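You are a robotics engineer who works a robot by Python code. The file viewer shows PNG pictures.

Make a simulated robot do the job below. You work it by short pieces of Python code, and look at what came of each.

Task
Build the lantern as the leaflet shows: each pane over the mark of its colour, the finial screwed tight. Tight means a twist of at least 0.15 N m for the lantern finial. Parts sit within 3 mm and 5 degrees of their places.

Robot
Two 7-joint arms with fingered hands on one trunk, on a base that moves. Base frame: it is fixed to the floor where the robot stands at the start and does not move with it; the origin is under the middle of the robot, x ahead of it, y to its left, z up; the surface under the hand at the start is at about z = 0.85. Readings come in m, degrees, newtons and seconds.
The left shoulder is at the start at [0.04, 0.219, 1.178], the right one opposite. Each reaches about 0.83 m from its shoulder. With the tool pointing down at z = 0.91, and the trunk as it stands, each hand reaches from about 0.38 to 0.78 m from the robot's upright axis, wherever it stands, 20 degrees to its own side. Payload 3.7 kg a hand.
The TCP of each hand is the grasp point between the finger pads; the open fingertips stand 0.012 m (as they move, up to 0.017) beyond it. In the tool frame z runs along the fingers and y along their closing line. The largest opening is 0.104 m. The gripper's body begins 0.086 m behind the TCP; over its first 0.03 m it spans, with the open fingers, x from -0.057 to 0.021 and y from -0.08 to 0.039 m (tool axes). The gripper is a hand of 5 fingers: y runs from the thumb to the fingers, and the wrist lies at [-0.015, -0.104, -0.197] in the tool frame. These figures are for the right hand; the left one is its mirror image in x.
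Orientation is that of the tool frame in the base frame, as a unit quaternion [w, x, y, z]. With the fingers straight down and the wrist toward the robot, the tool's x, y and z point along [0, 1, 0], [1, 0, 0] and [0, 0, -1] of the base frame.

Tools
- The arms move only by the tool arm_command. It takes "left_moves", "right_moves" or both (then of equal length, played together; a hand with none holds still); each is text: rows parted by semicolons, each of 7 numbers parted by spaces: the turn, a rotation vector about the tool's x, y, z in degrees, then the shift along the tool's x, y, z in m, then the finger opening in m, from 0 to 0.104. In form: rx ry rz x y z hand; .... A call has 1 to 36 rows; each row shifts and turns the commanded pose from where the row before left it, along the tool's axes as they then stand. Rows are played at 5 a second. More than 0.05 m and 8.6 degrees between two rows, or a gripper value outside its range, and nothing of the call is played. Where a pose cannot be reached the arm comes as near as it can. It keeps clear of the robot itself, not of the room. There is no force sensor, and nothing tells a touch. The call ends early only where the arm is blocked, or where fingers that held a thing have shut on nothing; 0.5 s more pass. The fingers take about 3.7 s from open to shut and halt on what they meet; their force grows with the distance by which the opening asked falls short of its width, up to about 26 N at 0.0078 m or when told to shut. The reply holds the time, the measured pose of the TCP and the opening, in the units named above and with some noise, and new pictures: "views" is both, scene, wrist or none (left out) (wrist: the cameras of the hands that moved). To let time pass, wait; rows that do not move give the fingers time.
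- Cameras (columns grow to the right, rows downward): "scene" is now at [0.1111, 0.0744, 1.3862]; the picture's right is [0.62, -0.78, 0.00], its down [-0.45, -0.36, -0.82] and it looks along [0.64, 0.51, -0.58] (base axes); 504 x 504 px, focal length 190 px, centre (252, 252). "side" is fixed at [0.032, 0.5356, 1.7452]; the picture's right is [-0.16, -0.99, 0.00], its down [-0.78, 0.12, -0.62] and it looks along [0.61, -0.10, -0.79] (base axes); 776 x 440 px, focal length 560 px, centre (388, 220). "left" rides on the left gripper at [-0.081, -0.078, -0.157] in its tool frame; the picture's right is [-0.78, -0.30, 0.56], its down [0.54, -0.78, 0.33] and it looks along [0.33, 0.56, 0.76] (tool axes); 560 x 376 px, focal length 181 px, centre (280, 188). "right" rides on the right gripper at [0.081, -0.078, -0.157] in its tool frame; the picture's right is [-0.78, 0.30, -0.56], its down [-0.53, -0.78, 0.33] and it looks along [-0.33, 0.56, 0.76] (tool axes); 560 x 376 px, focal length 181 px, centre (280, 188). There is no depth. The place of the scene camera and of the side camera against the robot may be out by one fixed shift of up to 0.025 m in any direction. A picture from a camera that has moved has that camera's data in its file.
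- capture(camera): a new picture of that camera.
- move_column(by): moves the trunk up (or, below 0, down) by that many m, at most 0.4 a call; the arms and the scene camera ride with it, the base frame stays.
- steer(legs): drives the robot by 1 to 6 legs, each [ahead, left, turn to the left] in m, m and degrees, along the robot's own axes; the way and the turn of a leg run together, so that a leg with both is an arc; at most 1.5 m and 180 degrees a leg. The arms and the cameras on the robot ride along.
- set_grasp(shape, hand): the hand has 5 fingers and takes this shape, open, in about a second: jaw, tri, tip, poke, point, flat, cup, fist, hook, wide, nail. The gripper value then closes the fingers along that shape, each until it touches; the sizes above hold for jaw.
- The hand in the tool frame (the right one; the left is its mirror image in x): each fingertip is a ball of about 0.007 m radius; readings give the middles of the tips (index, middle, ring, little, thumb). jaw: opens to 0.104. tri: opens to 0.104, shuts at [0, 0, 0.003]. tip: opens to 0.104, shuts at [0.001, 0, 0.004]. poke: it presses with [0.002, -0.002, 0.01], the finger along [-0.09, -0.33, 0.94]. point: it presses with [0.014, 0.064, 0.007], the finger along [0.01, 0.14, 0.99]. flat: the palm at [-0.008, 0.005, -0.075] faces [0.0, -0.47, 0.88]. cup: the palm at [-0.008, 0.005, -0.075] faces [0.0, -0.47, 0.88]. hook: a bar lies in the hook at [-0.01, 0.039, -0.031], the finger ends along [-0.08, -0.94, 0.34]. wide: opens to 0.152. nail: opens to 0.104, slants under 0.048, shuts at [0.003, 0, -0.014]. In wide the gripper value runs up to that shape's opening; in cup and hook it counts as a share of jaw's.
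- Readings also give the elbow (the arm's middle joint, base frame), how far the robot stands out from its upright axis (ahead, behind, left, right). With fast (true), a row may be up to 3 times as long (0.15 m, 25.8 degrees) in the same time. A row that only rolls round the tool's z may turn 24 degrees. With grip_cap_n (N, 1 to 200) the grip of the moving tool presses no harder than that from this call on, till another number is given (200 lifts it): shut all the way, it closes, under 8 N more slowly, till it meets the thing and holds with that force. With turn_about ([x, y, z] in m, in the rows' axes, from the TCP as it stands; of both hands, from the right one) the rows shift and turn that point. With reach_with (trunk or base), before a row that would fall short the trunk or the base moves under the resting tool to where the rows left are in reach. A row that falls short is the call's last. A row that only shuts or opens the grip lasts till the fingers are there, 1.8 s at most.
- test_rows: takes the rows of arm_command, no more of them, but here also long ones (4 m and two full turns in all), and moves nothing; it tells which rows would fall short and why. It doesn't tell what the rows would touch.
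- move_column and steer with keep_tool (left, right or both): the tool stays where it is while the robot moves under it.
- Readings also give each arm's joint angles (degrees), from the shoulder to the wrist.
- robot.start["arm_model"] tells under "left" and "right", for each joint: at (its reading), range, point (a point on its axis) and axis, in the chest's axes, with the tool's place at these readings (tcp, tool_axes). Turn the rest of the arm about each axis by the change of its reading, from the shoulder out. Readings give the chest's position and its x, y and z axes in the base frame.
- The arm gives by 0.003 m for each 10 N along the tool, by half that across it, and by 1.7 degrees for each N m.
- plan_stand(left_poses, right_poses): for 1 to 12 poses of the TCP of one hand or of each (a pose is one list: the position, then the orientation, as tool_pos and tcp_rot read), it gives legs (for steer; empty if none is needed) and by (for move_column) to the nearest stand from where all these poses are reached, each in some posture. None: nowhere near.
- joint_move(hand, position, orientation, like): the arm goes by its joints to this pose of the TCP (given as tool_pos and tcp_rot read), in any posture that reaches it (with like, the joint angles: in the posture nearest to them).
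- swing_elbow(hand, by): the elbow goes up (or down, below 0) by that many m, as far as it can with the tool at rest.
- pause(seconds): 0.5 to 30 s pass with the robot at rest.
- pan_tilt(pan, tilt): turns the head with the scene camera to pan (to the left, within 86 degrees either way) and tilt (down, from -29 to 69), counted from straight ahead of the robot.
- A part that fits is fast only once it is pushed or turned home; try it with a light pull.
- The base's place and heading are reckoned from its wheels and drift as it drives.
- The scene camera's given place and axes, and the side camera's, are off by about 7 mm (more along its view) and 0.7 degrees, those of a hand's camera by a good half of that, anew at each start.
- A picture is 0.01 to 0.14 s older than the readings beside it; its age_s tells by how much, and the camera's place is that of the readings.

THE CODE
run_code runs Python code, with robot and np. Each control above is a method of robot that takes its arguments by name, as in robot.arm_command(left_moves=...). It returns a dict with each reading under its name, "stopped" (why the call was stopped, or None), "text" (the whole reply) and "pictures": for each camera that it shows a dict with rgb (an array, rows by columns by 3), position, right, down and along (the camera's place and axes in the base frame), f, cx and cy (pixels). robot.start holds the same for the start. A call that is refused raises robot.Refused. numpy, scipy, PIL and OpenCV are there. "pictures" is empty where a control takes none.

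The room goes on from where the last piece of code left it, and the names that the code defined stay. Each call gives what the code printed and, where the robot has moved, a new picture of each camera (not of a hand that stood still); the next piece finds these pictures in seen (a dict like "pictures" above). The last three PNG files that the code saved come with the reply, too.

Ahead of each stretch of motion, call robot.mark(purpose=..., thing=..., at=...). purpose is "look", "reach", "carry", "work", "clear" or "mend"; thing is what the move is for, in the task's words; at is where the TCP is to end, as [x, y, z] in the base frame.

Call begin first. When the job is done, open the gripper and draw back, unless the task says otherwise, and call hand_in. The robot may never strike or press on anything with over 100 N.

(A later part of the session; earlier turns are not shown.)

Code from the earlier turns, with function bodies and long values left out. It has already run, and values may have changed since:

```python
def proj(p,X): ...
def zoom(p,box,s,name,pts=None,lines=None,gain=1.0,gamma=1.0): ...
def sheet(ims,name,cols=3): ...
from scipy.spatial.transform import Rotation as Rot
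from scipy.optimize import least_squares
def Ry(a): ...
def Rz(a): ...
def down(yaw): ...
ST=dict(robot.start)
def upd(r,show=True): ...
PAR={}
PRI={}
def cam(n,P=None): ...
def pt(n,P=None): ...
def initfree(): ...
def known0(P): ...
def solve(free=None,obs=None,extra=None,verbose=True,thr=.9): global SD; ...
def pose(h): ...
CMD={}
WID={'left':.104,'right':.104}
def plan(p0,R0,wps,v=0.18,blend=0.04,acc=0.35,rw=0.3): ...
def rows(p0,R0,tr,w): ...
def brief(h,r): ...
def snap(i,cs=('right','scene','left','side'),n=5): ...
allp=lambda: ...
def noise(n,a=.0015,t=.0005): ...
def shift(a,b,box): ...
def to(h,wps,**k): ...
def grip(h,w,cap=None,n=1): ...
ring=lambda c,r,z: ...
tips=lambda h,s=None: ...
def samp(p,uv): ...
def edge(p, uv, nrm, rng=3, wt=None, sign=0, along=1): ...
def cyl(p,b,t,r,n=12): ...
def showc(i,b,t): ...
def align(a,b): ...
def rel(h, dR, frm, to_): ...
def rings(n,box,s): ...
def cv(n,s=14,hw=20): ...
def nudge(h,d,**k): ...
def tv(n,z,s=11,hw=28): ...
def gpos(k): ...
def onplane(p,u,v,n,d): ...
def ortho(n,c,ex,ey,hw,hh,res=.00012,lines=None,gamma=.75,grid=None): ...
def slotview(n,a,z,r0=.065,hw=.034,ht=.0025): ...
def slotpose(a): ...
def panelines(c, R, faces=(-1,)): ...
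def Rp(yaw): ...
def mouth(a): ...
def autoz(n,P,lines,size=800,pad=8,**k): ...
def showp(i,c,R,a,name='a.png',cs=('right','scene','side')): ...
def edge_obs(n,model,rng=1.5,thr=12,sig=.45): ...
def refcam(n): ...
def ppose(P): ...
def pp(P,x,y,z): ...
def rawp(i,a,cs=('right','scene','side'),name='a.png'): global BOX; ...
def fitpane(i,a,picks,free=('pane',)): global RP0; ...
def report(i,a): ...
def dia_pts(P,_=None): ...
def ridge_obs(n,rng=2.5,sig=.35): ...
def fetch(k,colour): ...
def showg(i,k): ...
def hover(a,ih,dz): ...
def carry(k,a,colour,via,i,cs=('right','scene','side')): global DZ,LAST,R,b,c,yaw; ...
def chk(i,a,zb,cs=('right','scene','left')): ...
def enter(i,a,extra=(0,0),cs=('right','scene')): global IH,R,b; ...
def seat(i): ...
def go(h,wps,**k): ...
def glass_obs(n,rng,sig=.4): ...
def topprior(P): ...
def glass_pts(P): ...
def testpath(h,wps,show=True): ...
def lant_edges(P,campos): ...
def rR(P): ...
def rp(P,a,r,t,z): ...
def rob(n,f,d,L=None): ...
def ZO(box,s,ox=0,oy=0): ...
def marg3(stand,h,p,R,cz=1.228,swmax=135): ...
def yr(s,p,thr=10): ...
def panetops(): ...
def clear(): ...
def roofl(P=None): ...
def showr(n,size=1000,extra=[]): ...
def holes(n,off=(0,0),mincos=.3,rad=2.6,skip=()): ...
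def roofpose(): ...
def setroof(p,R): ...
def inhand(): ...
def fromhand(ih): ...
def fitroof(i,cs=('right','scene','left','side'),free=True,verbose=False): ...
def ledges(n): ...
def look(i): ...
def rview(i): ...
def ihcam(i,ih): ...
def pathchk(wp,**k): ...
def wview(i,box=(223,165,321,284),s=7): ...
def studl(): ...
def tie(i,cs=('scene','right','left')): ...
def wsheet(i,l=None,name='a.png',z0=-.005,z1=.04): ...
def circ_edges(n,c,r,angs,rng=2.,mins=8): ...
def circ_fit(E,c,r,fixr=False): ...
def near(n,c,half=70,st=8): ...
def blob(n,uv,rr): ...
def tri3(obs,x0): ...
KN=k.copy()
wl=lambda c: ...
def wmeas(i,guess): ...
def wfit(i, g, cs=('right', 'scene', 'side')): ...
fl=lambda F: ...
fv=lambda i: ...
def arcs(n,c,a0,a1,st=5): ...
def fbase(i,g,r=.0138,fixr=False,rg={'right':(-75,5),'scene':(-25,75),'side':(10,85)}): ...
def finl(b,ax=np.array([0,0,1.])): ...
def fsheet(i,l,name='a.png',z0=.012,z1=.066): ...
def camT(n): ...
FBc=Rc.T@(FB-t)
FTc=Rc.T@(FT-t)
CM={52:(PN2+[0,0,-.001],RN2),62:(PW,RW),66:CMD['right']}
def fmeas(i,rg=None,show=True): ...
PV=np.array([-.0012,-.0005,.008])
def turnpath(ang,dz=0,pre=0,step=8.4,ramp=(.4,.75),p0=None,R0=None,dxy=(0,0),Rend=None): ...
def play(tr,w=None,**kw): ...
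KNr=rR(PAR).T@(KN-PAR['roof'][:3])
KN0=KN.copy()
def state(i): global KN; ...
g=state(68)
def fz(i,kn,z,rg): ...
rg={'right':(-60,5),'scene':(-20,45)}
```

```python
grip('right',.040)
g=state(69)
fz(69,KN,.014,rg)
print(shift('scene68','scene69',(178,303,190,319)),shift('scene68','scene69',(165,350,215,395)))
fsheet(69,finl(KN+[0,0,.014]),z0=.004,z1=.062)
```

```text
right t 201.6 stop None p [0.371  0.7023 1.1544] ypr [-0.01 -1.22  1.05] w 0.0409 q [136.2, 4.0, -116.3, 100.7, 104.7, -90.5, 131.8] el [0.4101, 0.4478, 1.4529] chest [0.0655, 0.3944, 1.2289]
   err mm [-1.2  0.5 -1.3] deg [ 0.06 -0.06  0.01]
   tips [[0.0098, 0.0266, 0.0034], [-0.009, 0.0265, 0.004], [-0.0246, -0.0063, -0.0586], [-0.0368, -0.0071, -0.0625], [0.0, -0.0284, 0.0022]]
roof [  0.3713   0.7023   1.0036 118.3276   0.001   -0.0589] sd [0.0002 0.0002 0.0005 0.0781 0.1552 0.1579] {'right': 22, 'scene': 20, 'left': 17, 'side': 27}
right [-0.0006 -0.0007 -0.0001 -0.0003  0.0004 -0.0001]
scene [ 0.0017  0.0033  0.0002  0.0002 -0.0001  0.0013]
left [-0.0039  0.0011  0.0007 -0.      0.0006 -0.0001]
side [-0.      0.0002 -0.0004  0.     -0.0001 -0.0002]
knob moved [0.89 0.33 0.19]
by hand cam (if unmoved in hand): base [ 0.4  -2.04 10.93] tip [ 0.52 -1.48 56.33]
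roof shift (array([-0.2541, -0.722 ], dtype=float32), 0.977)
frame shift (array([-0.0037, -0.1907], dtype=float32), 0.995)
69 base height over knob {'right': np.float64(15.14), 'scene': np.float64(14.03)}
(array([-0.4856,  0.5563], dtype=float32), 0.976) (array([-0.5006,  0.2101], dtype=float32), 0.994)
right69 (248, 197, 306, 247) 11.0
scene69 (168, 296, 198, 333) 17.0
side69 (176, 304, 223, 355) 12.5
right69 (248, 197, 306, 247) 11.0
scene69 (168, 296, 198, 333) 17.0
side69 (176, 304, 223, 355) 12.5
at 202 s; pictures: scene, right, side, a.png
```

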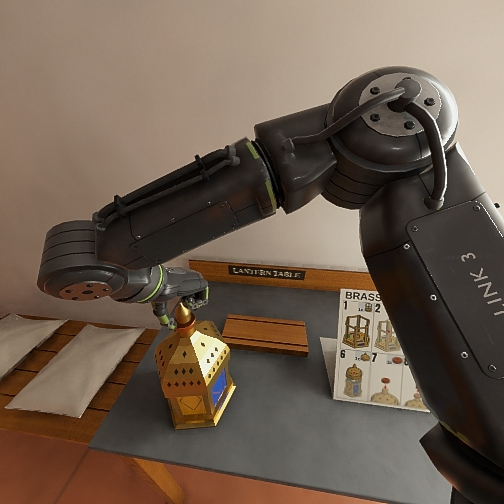

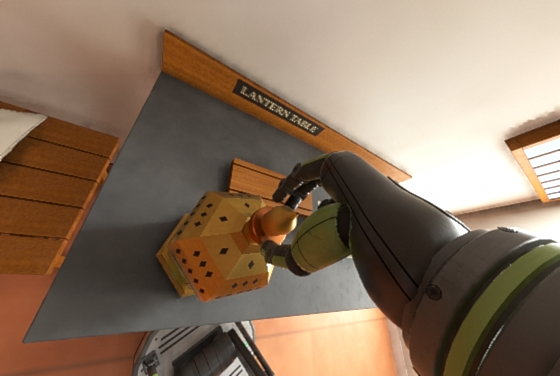

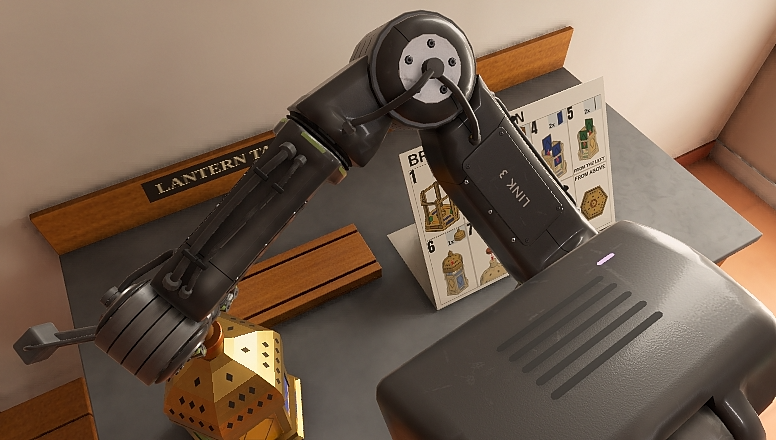

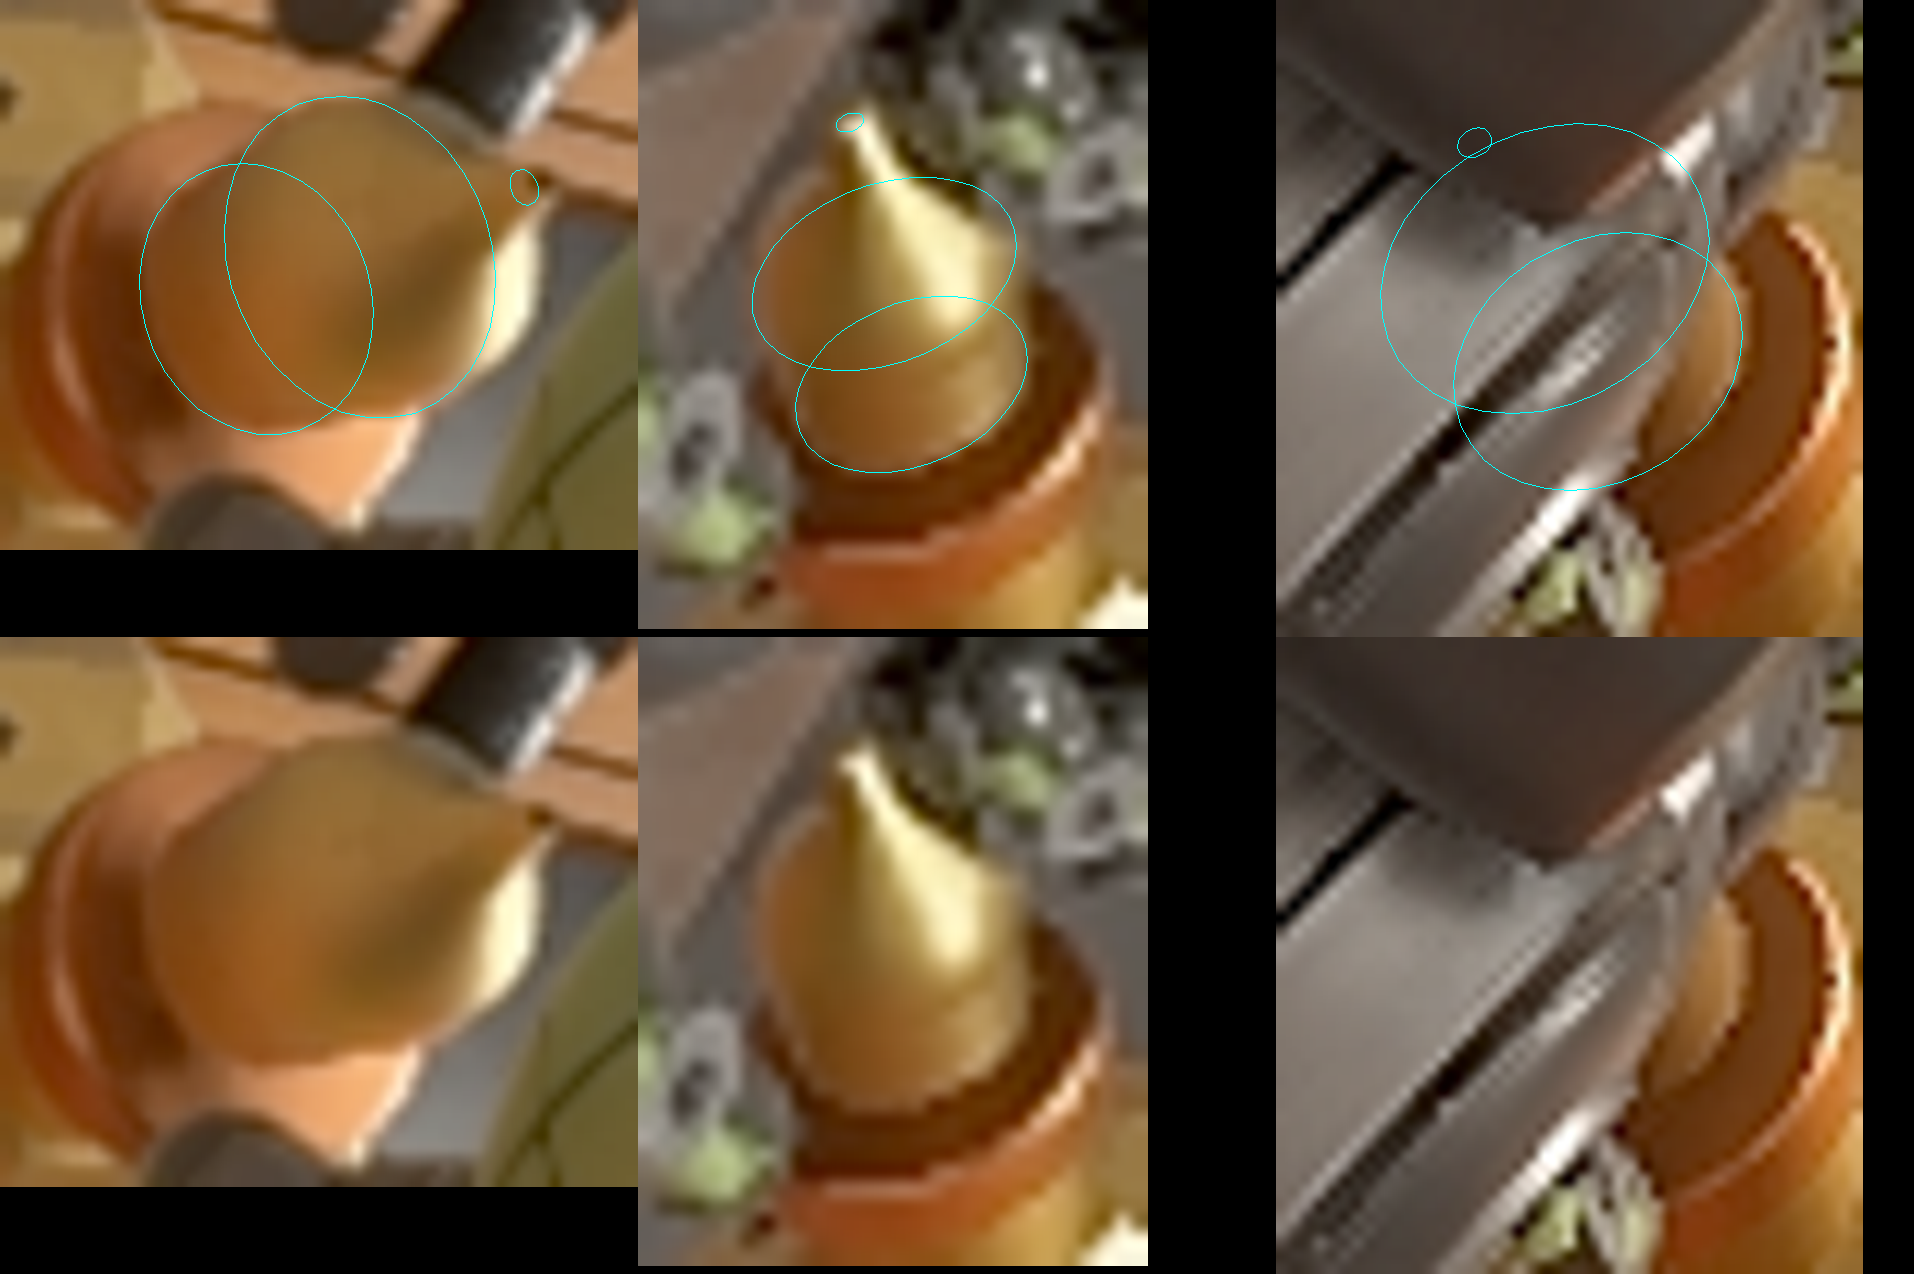

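```python
WO=np.array([-.001,.0007,-.0008])
def rollrows(ang,step,w,d=(0,0,0),pre=0,ramp=(.35,.7)):
    # turn by ang (deg, left positive) about the tool's z, with a small shift d (base axes) on the way
    p0,R0=CMD['right'];n=max(0,int(np.ceil(abs(ang)/step-2*sum(ramp))));ws=np.r_[ramp,np.ones(n),ramp[::-1]];f=np.cumsum(ws)/ws.sum()
    return [(p0+np.array(d)*s+[0,0,pre*min(1,(k+1)/2)],R0@Rot.from_rotvec([0,0,-np.radians(ang*s)]).as_matrix()) for k,s in enumerate(f)]
p0,R0=CMD['right'];pt_=np.array([KN[0],KN[1],KN[2]+.0142+.0135])-WO
first=(pt_,down(7));CMD['right']=first
tr=[first]+rollrows(183,22,.04,ramp=(.6,));CMD['right']=(p0,R0)
print(rows(p0,R0,tr,.04))
play(tr,.040)
g=state(70)
fz(70,KN,.014,{'right':(-60,5),'scene':(-20,45)})
fsheet(70,finl(KN+[0,0,.014]),z0=.004,z1=.062)
```

```text
1.2143 -0.9214 -7.0083 0.000157 0.000020 -0.001601 0.0400; 0.0000 0.0000 -11.9348 0.000000 0.000000 0.000000 0.0400; 0.0000 0.0000 -19.8913 0.000000 0.000000 0.000000 0.0400; 0.0000 0.0000 -19.8913 0.000000 0.000000 0.000000 0.0400; 0.0000 0.0000 -19.8913 0.000000 0.000000 0.000000 0.0400; 0.0000 0.0000 -19.8913 0.000000 0.000000 0.000000 0.0400; 0.0000 0.0000 -19.8913 0.000000 0.000000 0.000000 0.0400; 0.0000 0.0000 -19.8913 0.000000 0.000000 0.000000 0.0400; 0.0000 0.0000 -19.8913 0.000000 0.000000 0.000000 0.0400; 0.0000 0.0000 -19.8913 0.000000 0.000000 0.000000 0.0400; 0.0000 0.0000 -11.9348 0.000000 0.000000 0.000000 0.0400
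right t 204.3 stop None p [0.3724 0.7027 1.1583] ypr [-169.7    -0.23   -0.1 ] w 0.0409 q [99.9, 19.2, -81.8, 71.9, 133.1, -98.6, -79.3] el [0.5223, 0.4519, 1.2842] chest [0.0659, 0.3948, 1.2287]
   err mm [0.3 0.8 1. ] deg [0.06 0.25 0.3 ]
roof [  0.371    0.7022   1.0042 118.3598  -0.0152  -0.0535] sd [0.0003 0.0002 0.0005 0.0735 0.1377 0.1678] {'right': 19, 'scene': 20, 'left': 17, 'side': 28}
right [ 0.0002  0.0003  0.0001 -0.0001  0.0001  0.0006]
scene [ 0.0023  0.0027  0.0002  0.0002 -0.0001  0.0009]
left [-0.0024  0.0006  0.001  -0.0001  0.0008 -0.0001]
side [-0.      0.0002 -0.0004  0.     -0.0001 -0.0002]
knob moved [0.62 0.25 0.82]
by hand cam (if unmoved in hand): base [-0.52  1.69 13.41] tip [-1.19 -0.04 58.77]
roof shift (array([-0.2596, -0.7116], dtype=float32), 0.983)
frame shift (array([-0.0086, -0.175 ], dtype=float32), 0.995)
70 base height over knob {'right': np.float64(13.8), 'scene': np.float64(13.93)}
right70 (248, 198, 305, 247) 11.0
scene70 (168, 296, 198, 333) 17.0
side70 (176, 304, 223, 355) 12.5
right70 (248, 198, 305, 247) 11.0
scene70 (168, 296, 198, 333) 17.0
side70 (176, 304, 223, 355) 12.5
at 204 s; pictures: scene, right, side, a.png
```

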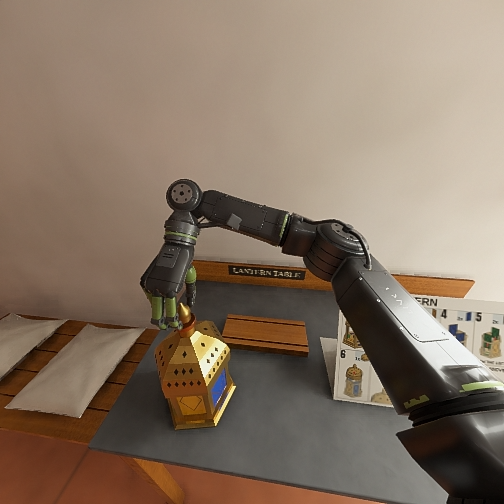

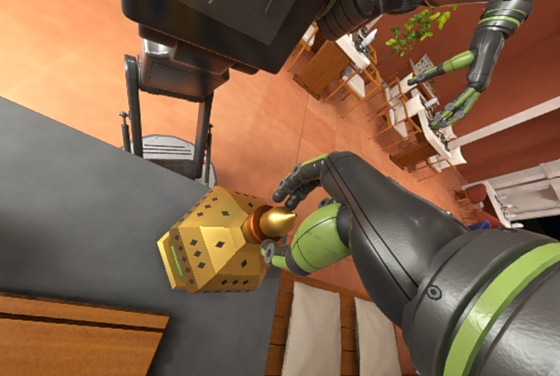

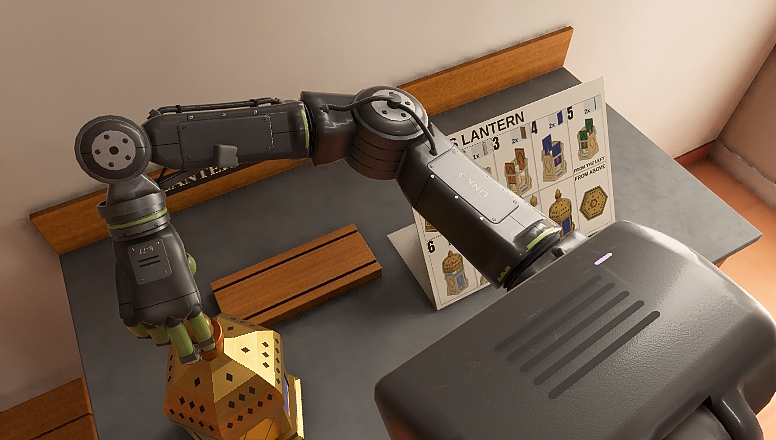

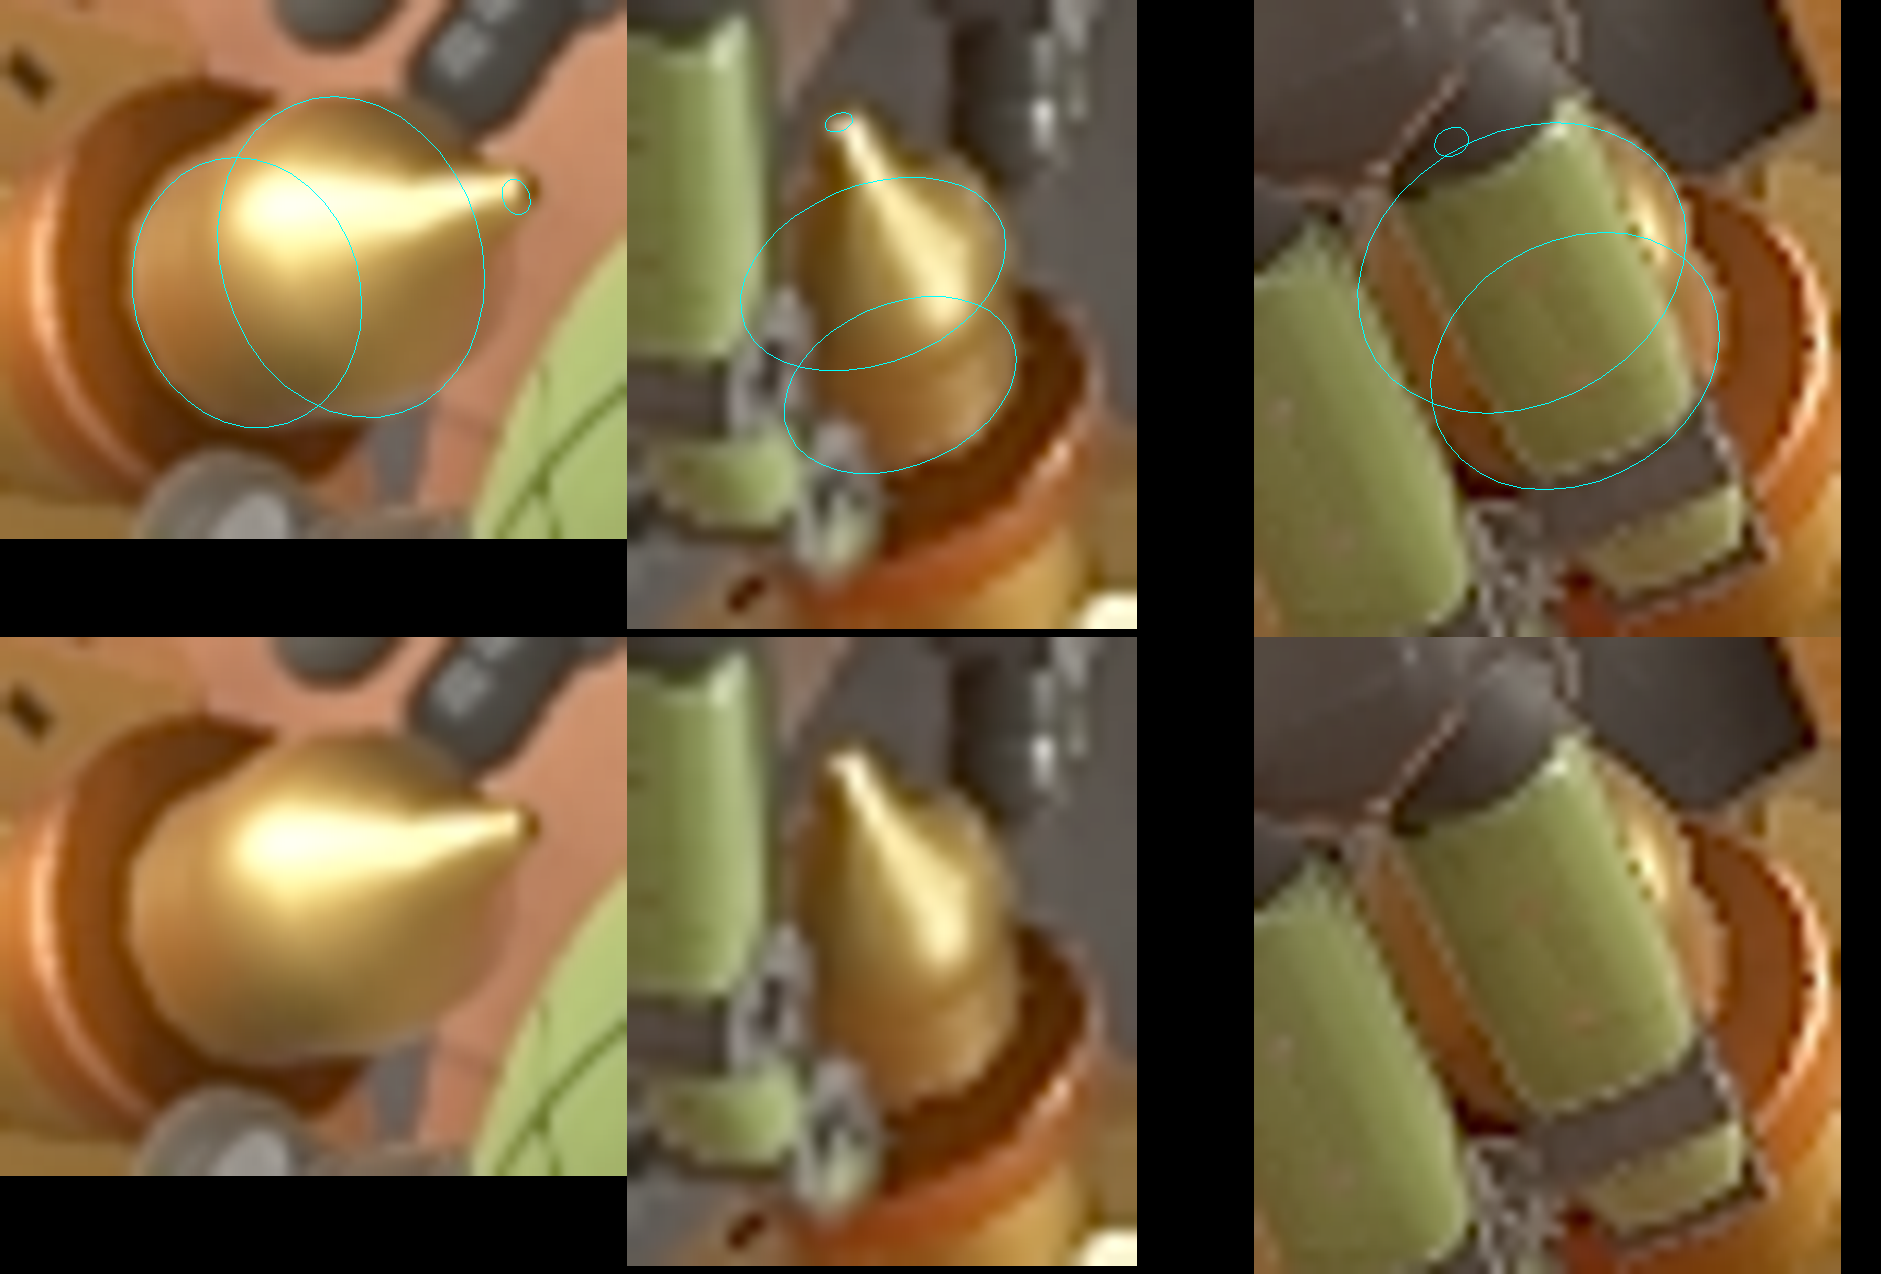

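```python
PS=CMD['right'][0].copy()
grip('right',0,cap=12)
try: play(rollrows(-190,12,0,d=(-.001,0,-.0008),pre=-.0012),0)
except robot.Refused as e:
    print('refused',e);play(rollrows(-190,8.4,0,d=(-.001,0,-.0008),pre=-.0012),0)
g=state(71)
fz(71,KN,.013,{'right':(-60,5),'scene':(-20,45)})
fsheet(71,finl(KN+[0,0,.013]),z0=.004,z1=.062)
```

```text
right t 206.0 stop None p [0.3724 0.703  1.1578] ypr [-169.93    0.      0.  ] w 0.0219 q [99.9, 19.1, -81.9, 72.0, 133.0, -98.5, -79.0] el [0.5223, 0.4519, 1.2842] chest [0.0677, 0.3929, 1.2287]
   err mm [0.3 1.1 0.5] deg [0.   0.   0.07]
   tips [[0.009, 0.0164, 0.0034], [-0.0095, 0.0171, 0.0035], [-0.0254, -0.0068, -0.0603], [-0.0358, -0.0087, -0.066], [0.0001, -0.0187, 0.0032]]
right t 210.1 stop None p [0.371  0.7024 1.1555] ypr [ 0.08 -0.08 -0.24] w 0.0208 q [133.4, 5.2, -113.6, 99.4, 103.7, -93.5, 130.7] el [0.421, 0.4558, 1.4412] chest [0.0662, 0.3922, 1.2292]
   err mm [-0.1  0.5  0.2] deg [-0.24 -0.08  0.08]
roof [  0.3705   0.7024   1.004  118.2218   0.0595   0.0276] sd [0.0003 0.0002 0.0005 0.0791 0.1606 0.1525] {'right': 23, 'scene': 20, 'left': 17, 'side': 28}
right [-0.0003 -0.001  -0.0001 -0.001   0.0005  0.0002]
scene [ 0.0019  0.0028  0.      0.0002 -0.0001  0.0011]
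left [-0.0056 -0.0012 -0.0001 -0.0011  0.0005  0.0001]
side [-0.      0.0002 -0.0004  0.     -0.0001 -0.0002]
knob moved [0.27 0.3  0.65]
by hand cam (if unmoved in hand): base [ 0.12 -2.18 11.39] tip [ 1.24 -0.69 56.75]
roof shift (array([-0.4486, -0.3308], dtype=float32), 0.934)
frame shift (array([-0.0009, -0.1541], dtype=float32), 0.995)
71 base height over knob {'right': np.float64(14.64), 'scene': np.float64(13.23)}
right71 (248, 197, 306, 246) 11.0
scene71 (168, 296, 198, 333) 17.0
side71 (175, 305, 223, 355) 12.5
right71 (248, 197, 306, 246) 11.0
scene71 (168, 296, 198, 333) 17.0
side71 (175, 305, 223, 355) 12.5
at 210 s; pictures: scene, right, side, a.png
```

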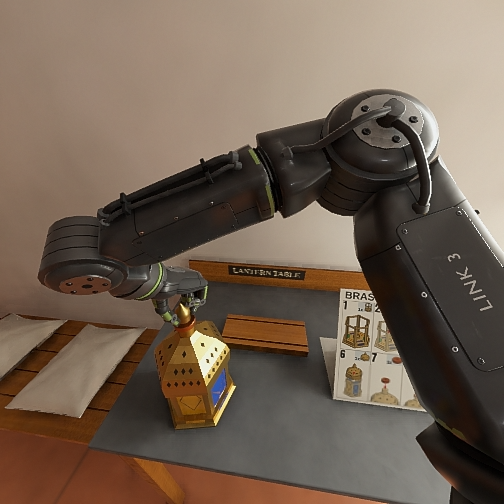

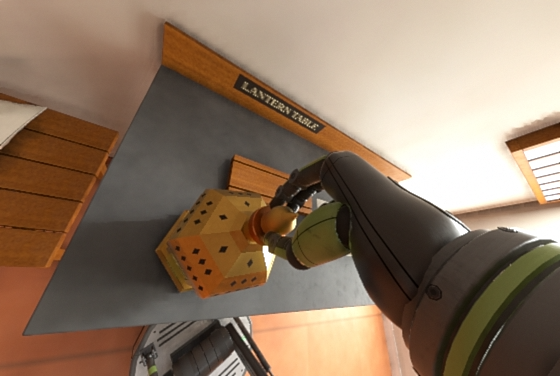

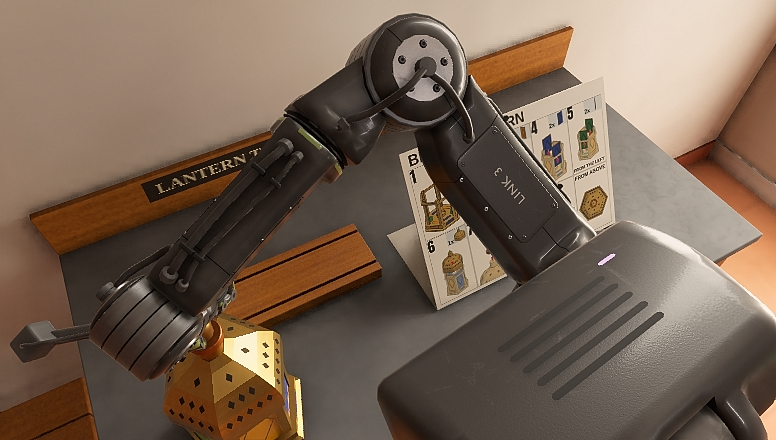

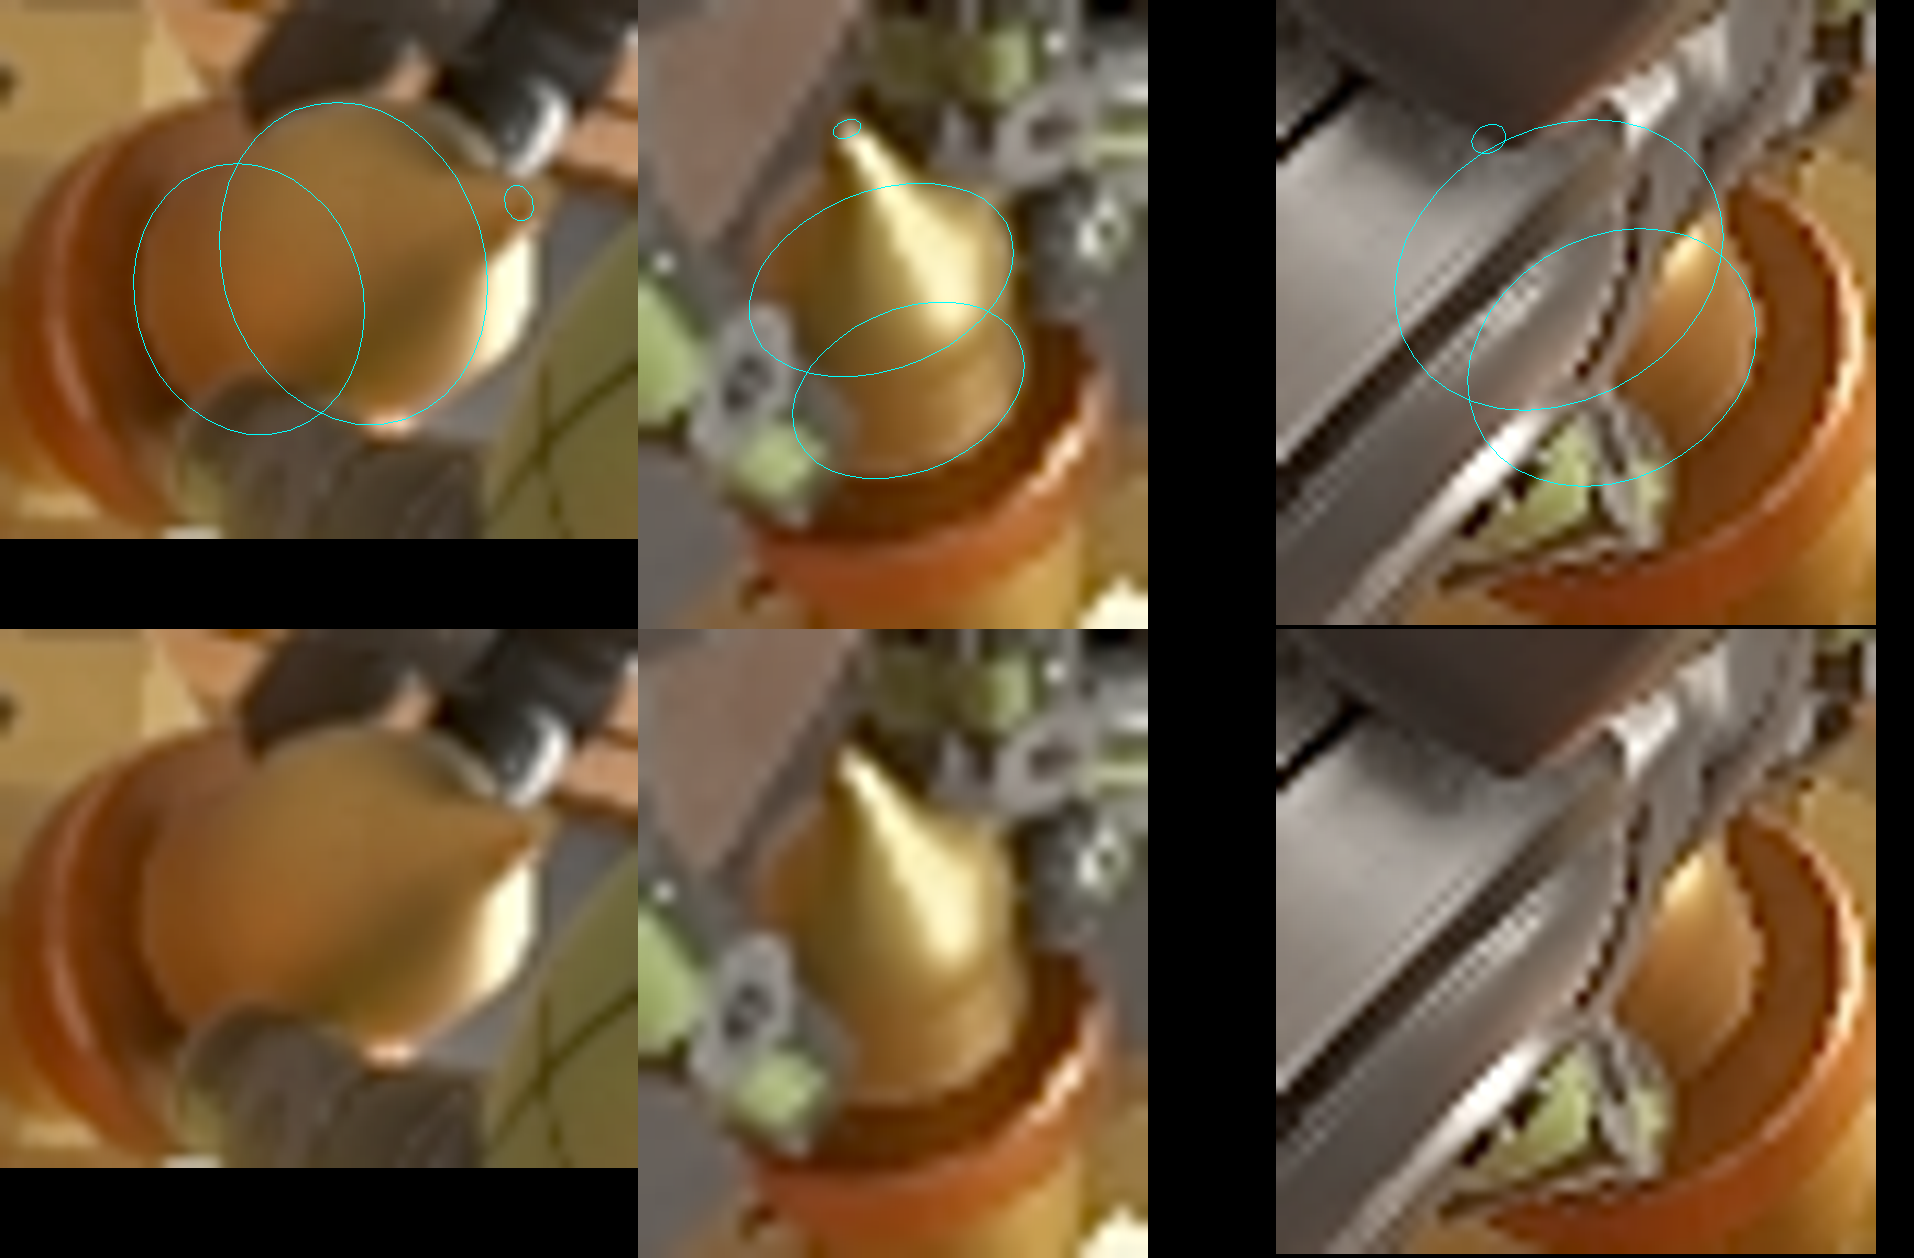

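```python
PRI['roof']=(np.array([.3703,.7024,1.0040,118.5,0,0]),np.array([.02,.02,.0001,10,1,1]))
def back(zb,to_yaw=190,frm=0):
    grip('right',.038)
    p0,R0=CMD['right'];pt_=np.array([KN[0],KN[1],max(KN0[2]+zb+.0135,1.1535)])-WO
    play(rollrows(to_yaw-frm,22,.038,d=pt_-p0,ramp=(.4,.8)),.038)
back(.0135)
g=state(72)
fz(72,KN,.013,{'right':(-60,5),'scene':(5,45)})
def cmp(a,b,name='a.png'):
    sheet([zoom(cam('right%d'%i),(240,196,306,250),13,None,gamma=.7) for i in (a,b)]+[zoom(cam('scene%d'%i),(168,296,204,340),16,None,gamma=.7) for i in (a,b)],name,2)
def gap(i):
    # height of the finial's lower rim over the washer's near rim, hand camera
    n='right%d'%i;p=cam(n);o=[]
    for r,z,rg_ in ((.0137,.0128,1.8),(.0203,.011,1.8)):
        g=KN+[0,0,z]
        for it in range(2):
            E=circ_edges(n,g,r,arcs(n,g,-40,25,3),rng=rg_ if it==0 else 1.,mins=5)
            s=least_squares(lambda z:[(proj(p,np.r_[g[:2],z]+r*np.array([np.cos(a),np.sin(a),0]))-uv)@nr/.25 for n,a,uv,nr in E],[g[2]],loss='soft_l1',x_scale='jac');g=np.r_[g[:2],s.x]
        o.append((g[2]-KN[2])*1000)
    print(i,'finial, washer, gap mm',np.round(o,2),round(o[0]-o[1],2))
for i in (67,70,72): gap(i)
cmp(70,72)
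```

```text
right t 211.4 stop None p [0.3705 0.7032 1.156 ] ypr [ 0.08  0.   -0.32] w 0.0389 q [133.3, 5.2, -113.6, 99.4, 103.7, -93.4, 130.6] el [0.4236, 0.4531, 1.4407] chest [0.0664, 0.3926, 1.2292]
   err mm [-0.6  1.3  0.7] deg [-0.32  0.    0.08]
   tips [[0.0092, 0.0268, 0.0036], [-0.0086, 0.0265, 0.0046], [-0.0245, -0.0058, -0.0574], [-0.0377, -0.0083, -0.0639], [0.0003, -0.0275, 0.0029]]
right t 214.8 stop None p [0.369  0.7018 1.1559] ypr [-169.86   -0.15   -0.18] w 0.0389 q [98.4, 19.0, -79.6, 72.6, 131.3, -99.2, -77.7] el [0.5224, 0.4546, 1.2805] chest [0.0677, 0.394, 1.2278]
   err mm [-2.5 -0.1 -0.5] deg [0.15 0.18 0.14]
roof [  0.3706   0.7022   1.004  118.155   -0.1335  -0.0903] sd [0.0002 0.0002 0.0001 0.0745 0.1364 0.1662] {'right': 19, 'scene': 21, 'left': 17, 'side': 28}
right [ 0.0003  0.0001  0.0001 -0.     -0.0001  0.0002]
scene [ 0.0019  0.003   0.0001  0.0002 -0.0002  0.001 ]
left [-0.0025 -0.0011  0.0006  0.      0.0002  0.0003]
side [-0.      0.0002 -0.0004  0.     -0.0001 -0.0002]
knob moved [0.16 0.54 0.62]
by hand cam (if unmoved in hand): base [-2.18  0.83 11.07] tip [-2.95 -0.7  56.44]
roof shift (array([-0.4495, -0.3006], dtype=float32), 0.957)
frame shift (array([-0.0071, -0.1452], dtype=float32), 0.996)
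72 base height over knob {'right': np.float64(12.69), 'scene': np.float64(13.07)}
67 finial, washer, gap mm [13.03  8.04] 4.99
70 finial, washer, gap mm [13.28  9.91] 3.36
72 finial, washer, gap mm [12.94 10.17] 2.76
at 215 s; pictures: scene, right, side, a.png
```

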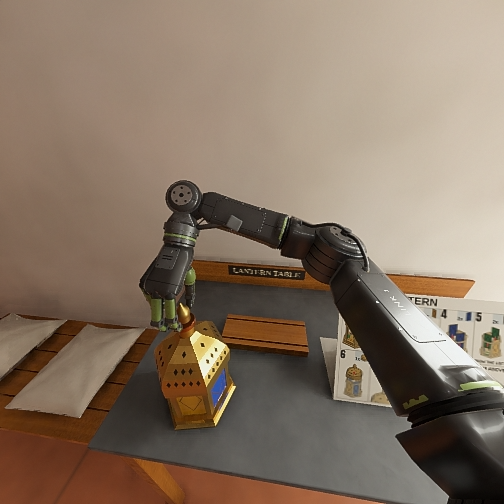

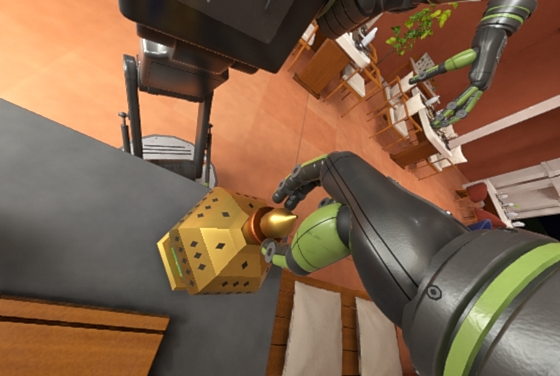

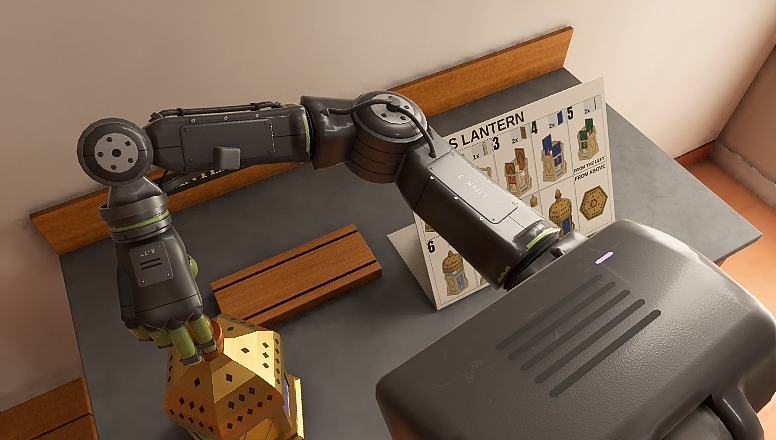

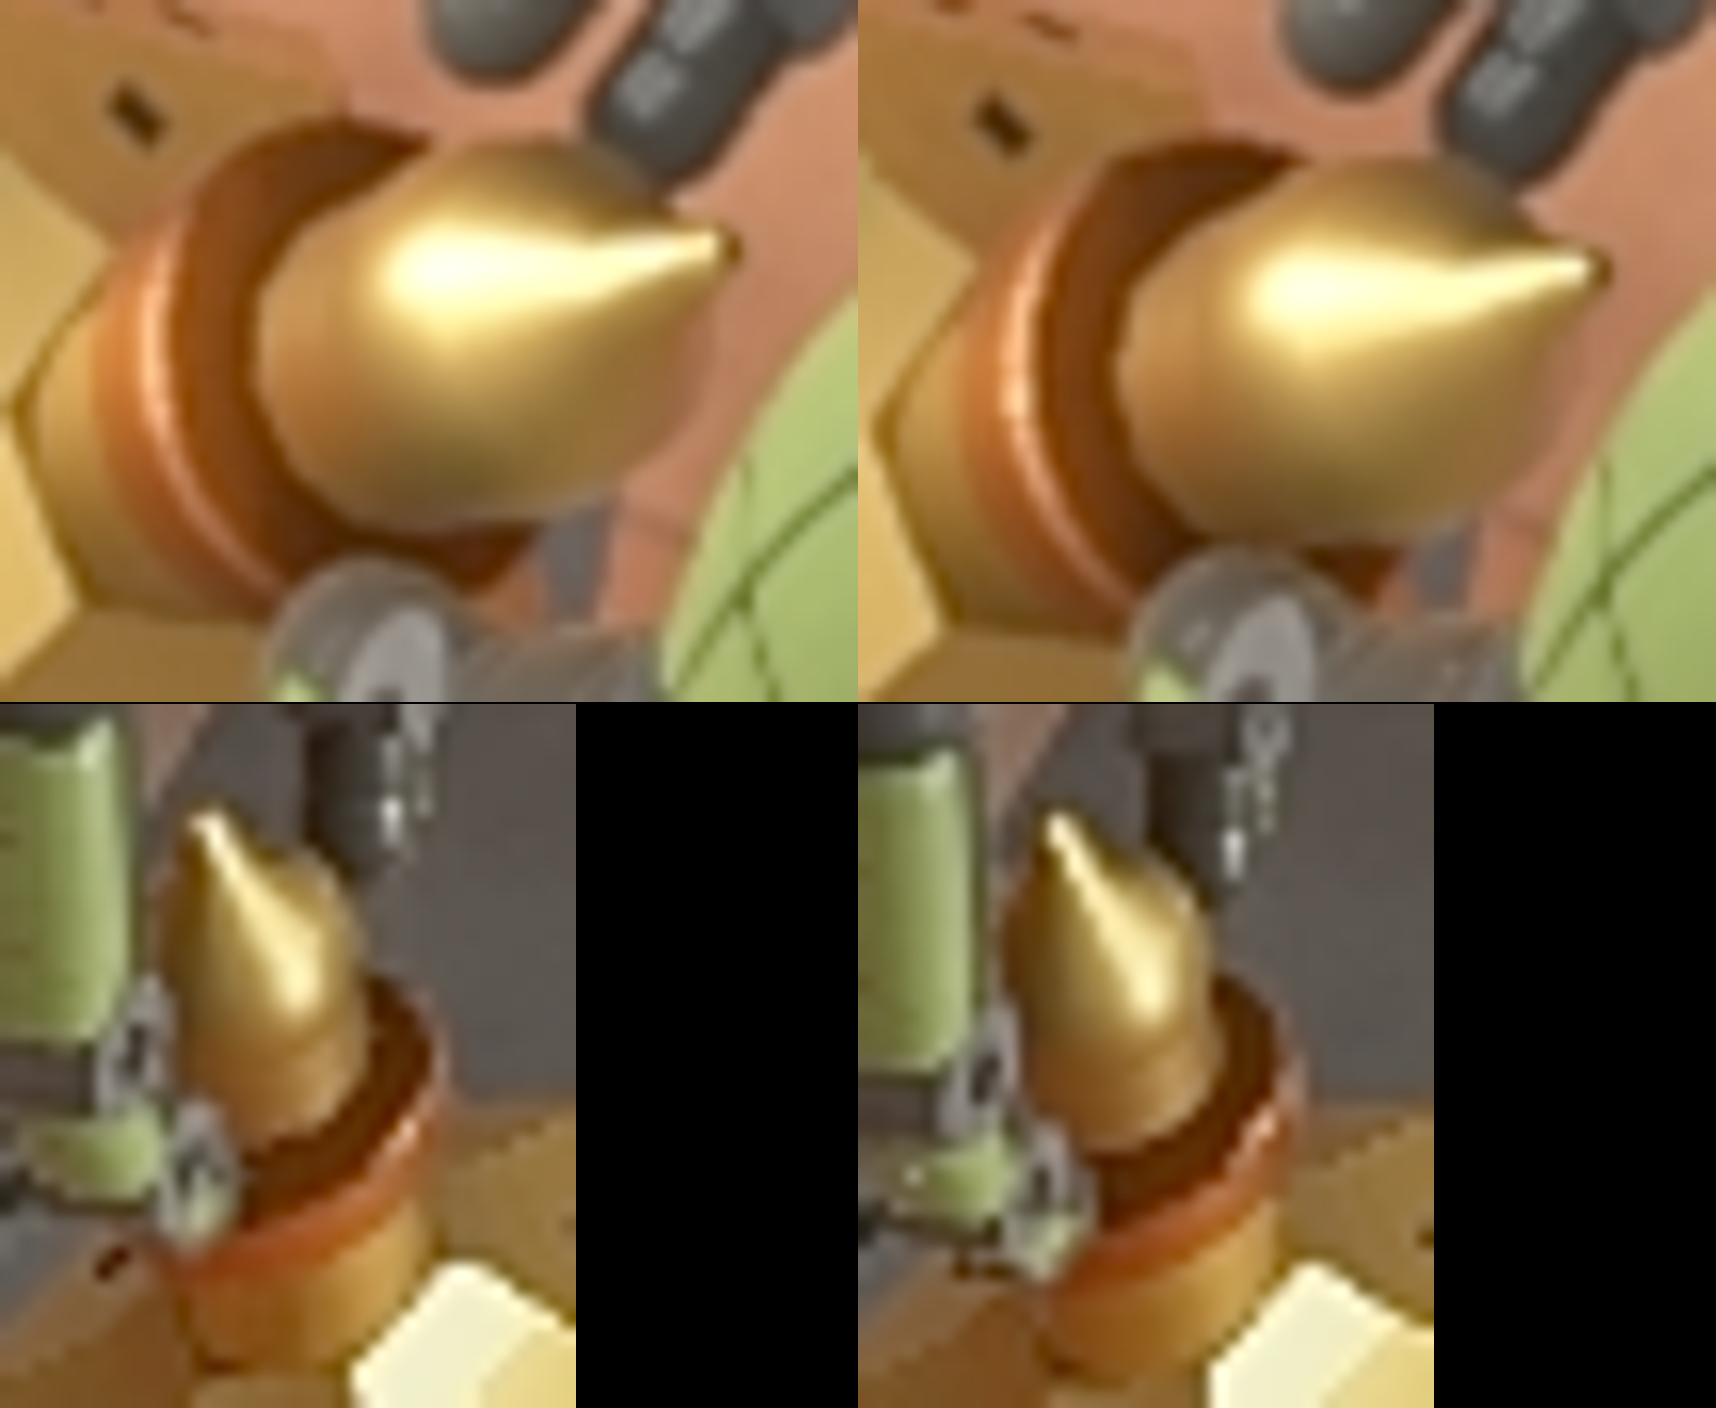

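```python
CEN=np.array([.3699,.7025])
def stroke(ang,cap=12,pre=-.0012,step=12):
    grip('right',0,cap=cap)
    p0,R0=CMD['right'];d=np.r_[CEN-WO[:2]-p0[:2],ang/360*.00125]
    play(rollrows(ang,step,0,d=d,pre=pre),0)
def back(zb,ang):
    grip('right',.039)
    p0,R0=CMD['right'];pt_=np.array([KN[0]+.0007,KN[1]+.0004,max(KN0[2]+zb+.014,1.1535)])-WO
    play(rollrows(ang,22,.039,d=pt_-p0,ramp=(.4,.8)),.039)
stroke(-195)
g=state(73)
assert abs(PAR['roof'][3]-118.3)<1
back(.0128,200)
g=state(74);fz(74,KN,.0125,{'right':(-60,5),'scene':(5,45)});gap(74);cmp(72,74)
```

```text
right t 216.5 stop None p [0.3689 0.7017 1.1554] ypr [-169.86   -0.15   -0.18] w 0.0214 q [98.3, 19.0, -79.6, 72.7, 131.3, -99.1, -77.7] el [0.5231, 0.454, 1.2775] chest [0.0677, 0.3939, 1.2278]
   err mm [-2.6 -0.2 -1. ] deg [0.15 0.18 0.14]
   tips [[0.0085, 0.0141, 0.0033], [-0.0093, 0.015, 0.0039], [-0.0254, -0.007, -0.0608], [-0.0352, -0.0086, -0.0675], [-0.0003, -0.0215, 0.0033]]
right t 220.6 stop None p [0.3709 0.7031 1.154 ] ypr [-4.94  0.    0.  ] w 0.0196 q [130.1, 4.9, -110.9, 97.1, 103.1, -98.6, 134.7] el [0.4294, 0.4598, 1.4299] chest [0.068, 0.3927, 1.2288]
   err mm [ 0.   1.3 -0.5] deg [0.   0.   0.06]
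roof [  0.3703   0.7028   1.004  117.9324   0.0855  -0.1892] sd [0.0002 0.0002 0.0001 0.0799 0.1514 0.1552] {'right': 24, 'scene': 20, 'left': 18, 'side': 28}
right [-0.0004  0.0004 -0.0012  0.0011  0.0004 -0.0011]
scene [ 0.0016  0.0033  0.0003  0.0001 -0.0001  0.0013]
left [-0.004   0.0001 -0.0007 -0.0005  0.0003 -0.    ]
side [-0.      0.0002 -0.0004  0.     -0.0001 -0.0002]
knob moved [-0.39  0.65  0.57]
by hand cam (if unmoved in hand): base [ 1.29 -1.85  9.28] tip [ 2.56 -0.46 54.64]
roof shift (array([-0.9412,  0.1701], dtype=float32), 0.979)
frame shift (array([-0.0085, -0.1806], dtype=float32), 0.996)
right t 221.9 stop None p [0.3714 0.7021 1.1524] ypr [-4.94 -0.09 -0.24] w 0.0395 q [130.0, 5.0, -110.8, 97.2, 103.1, -98.6, 134.7] el [0.4274, 0.4609, 1.4275] chest [0.0676, 0.3927, 1.2288]
   err mm [ 0.5  0.3 -2.1] deg [-0.25 -0.07  0.06]
   tips [[0.0093, 0.0267, 0.004], [-0.0089, 0.0267, 0.004], [-0.0254, -0.0065, -0.0561], [-0.0374, -0.0065, -0.0634], [0.0003, -0.0279, 0.0024]]
right t 224.6 stop None p [0.3709 0.7033 1.1563] ypr [-164.89   -0.16   -0.02] w 0.0394 q [98.0, 16.7, -78.8, 69.5, 131.0, -103.2, -82.0] el [0.5108, 0.4624, 1.2758] chest [0.0667, 0.3938, 1.229]
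   err mm [-0.7  0.7  0.1] deg [-0.02  0.16  0.11]
roof [  0.3702   0.7027   1.004  117.9493  -0.0044  -0.1462] sd [0.0002 0.0002 0.0001 0.0742 0.1338 0.1668] {'right': 18, 'scene': 20, 'left': 17, 'side': 29}
right [-0.0006 -0.0012 -0.0007 -0.0003  0.0003 -0.0002]
scene [ 0.002   0.003  -0.0001  0.0002 -0.0001  0.0008]
left [-0.0041 -0.0001 -0.0007 -0.0002  0.0002  0.0001]
side [-0.      0.0002 -0.0004  0.     -0.0001 -0.0002]
knob moved [-0.39  0.78  0.62]
by hand cam (if unmoved in hand): base [-1.59  1.89 11.53] tip [-2.18  0.44 56.9 ]
roof shift (array([-0.9569,  0.1957], dtype=float32), 0.982)
frame shift (array([-0.0096, -0.149 ], dtype=float32), 0.995)
74 base height over knob {'right': np.float64(12.14), 'scene': np.float64(12.72)}
74 finial, washer, gap mm [12.4  10.59] 1.82
at 225 s; pictures: scene, right, side, a.png
```

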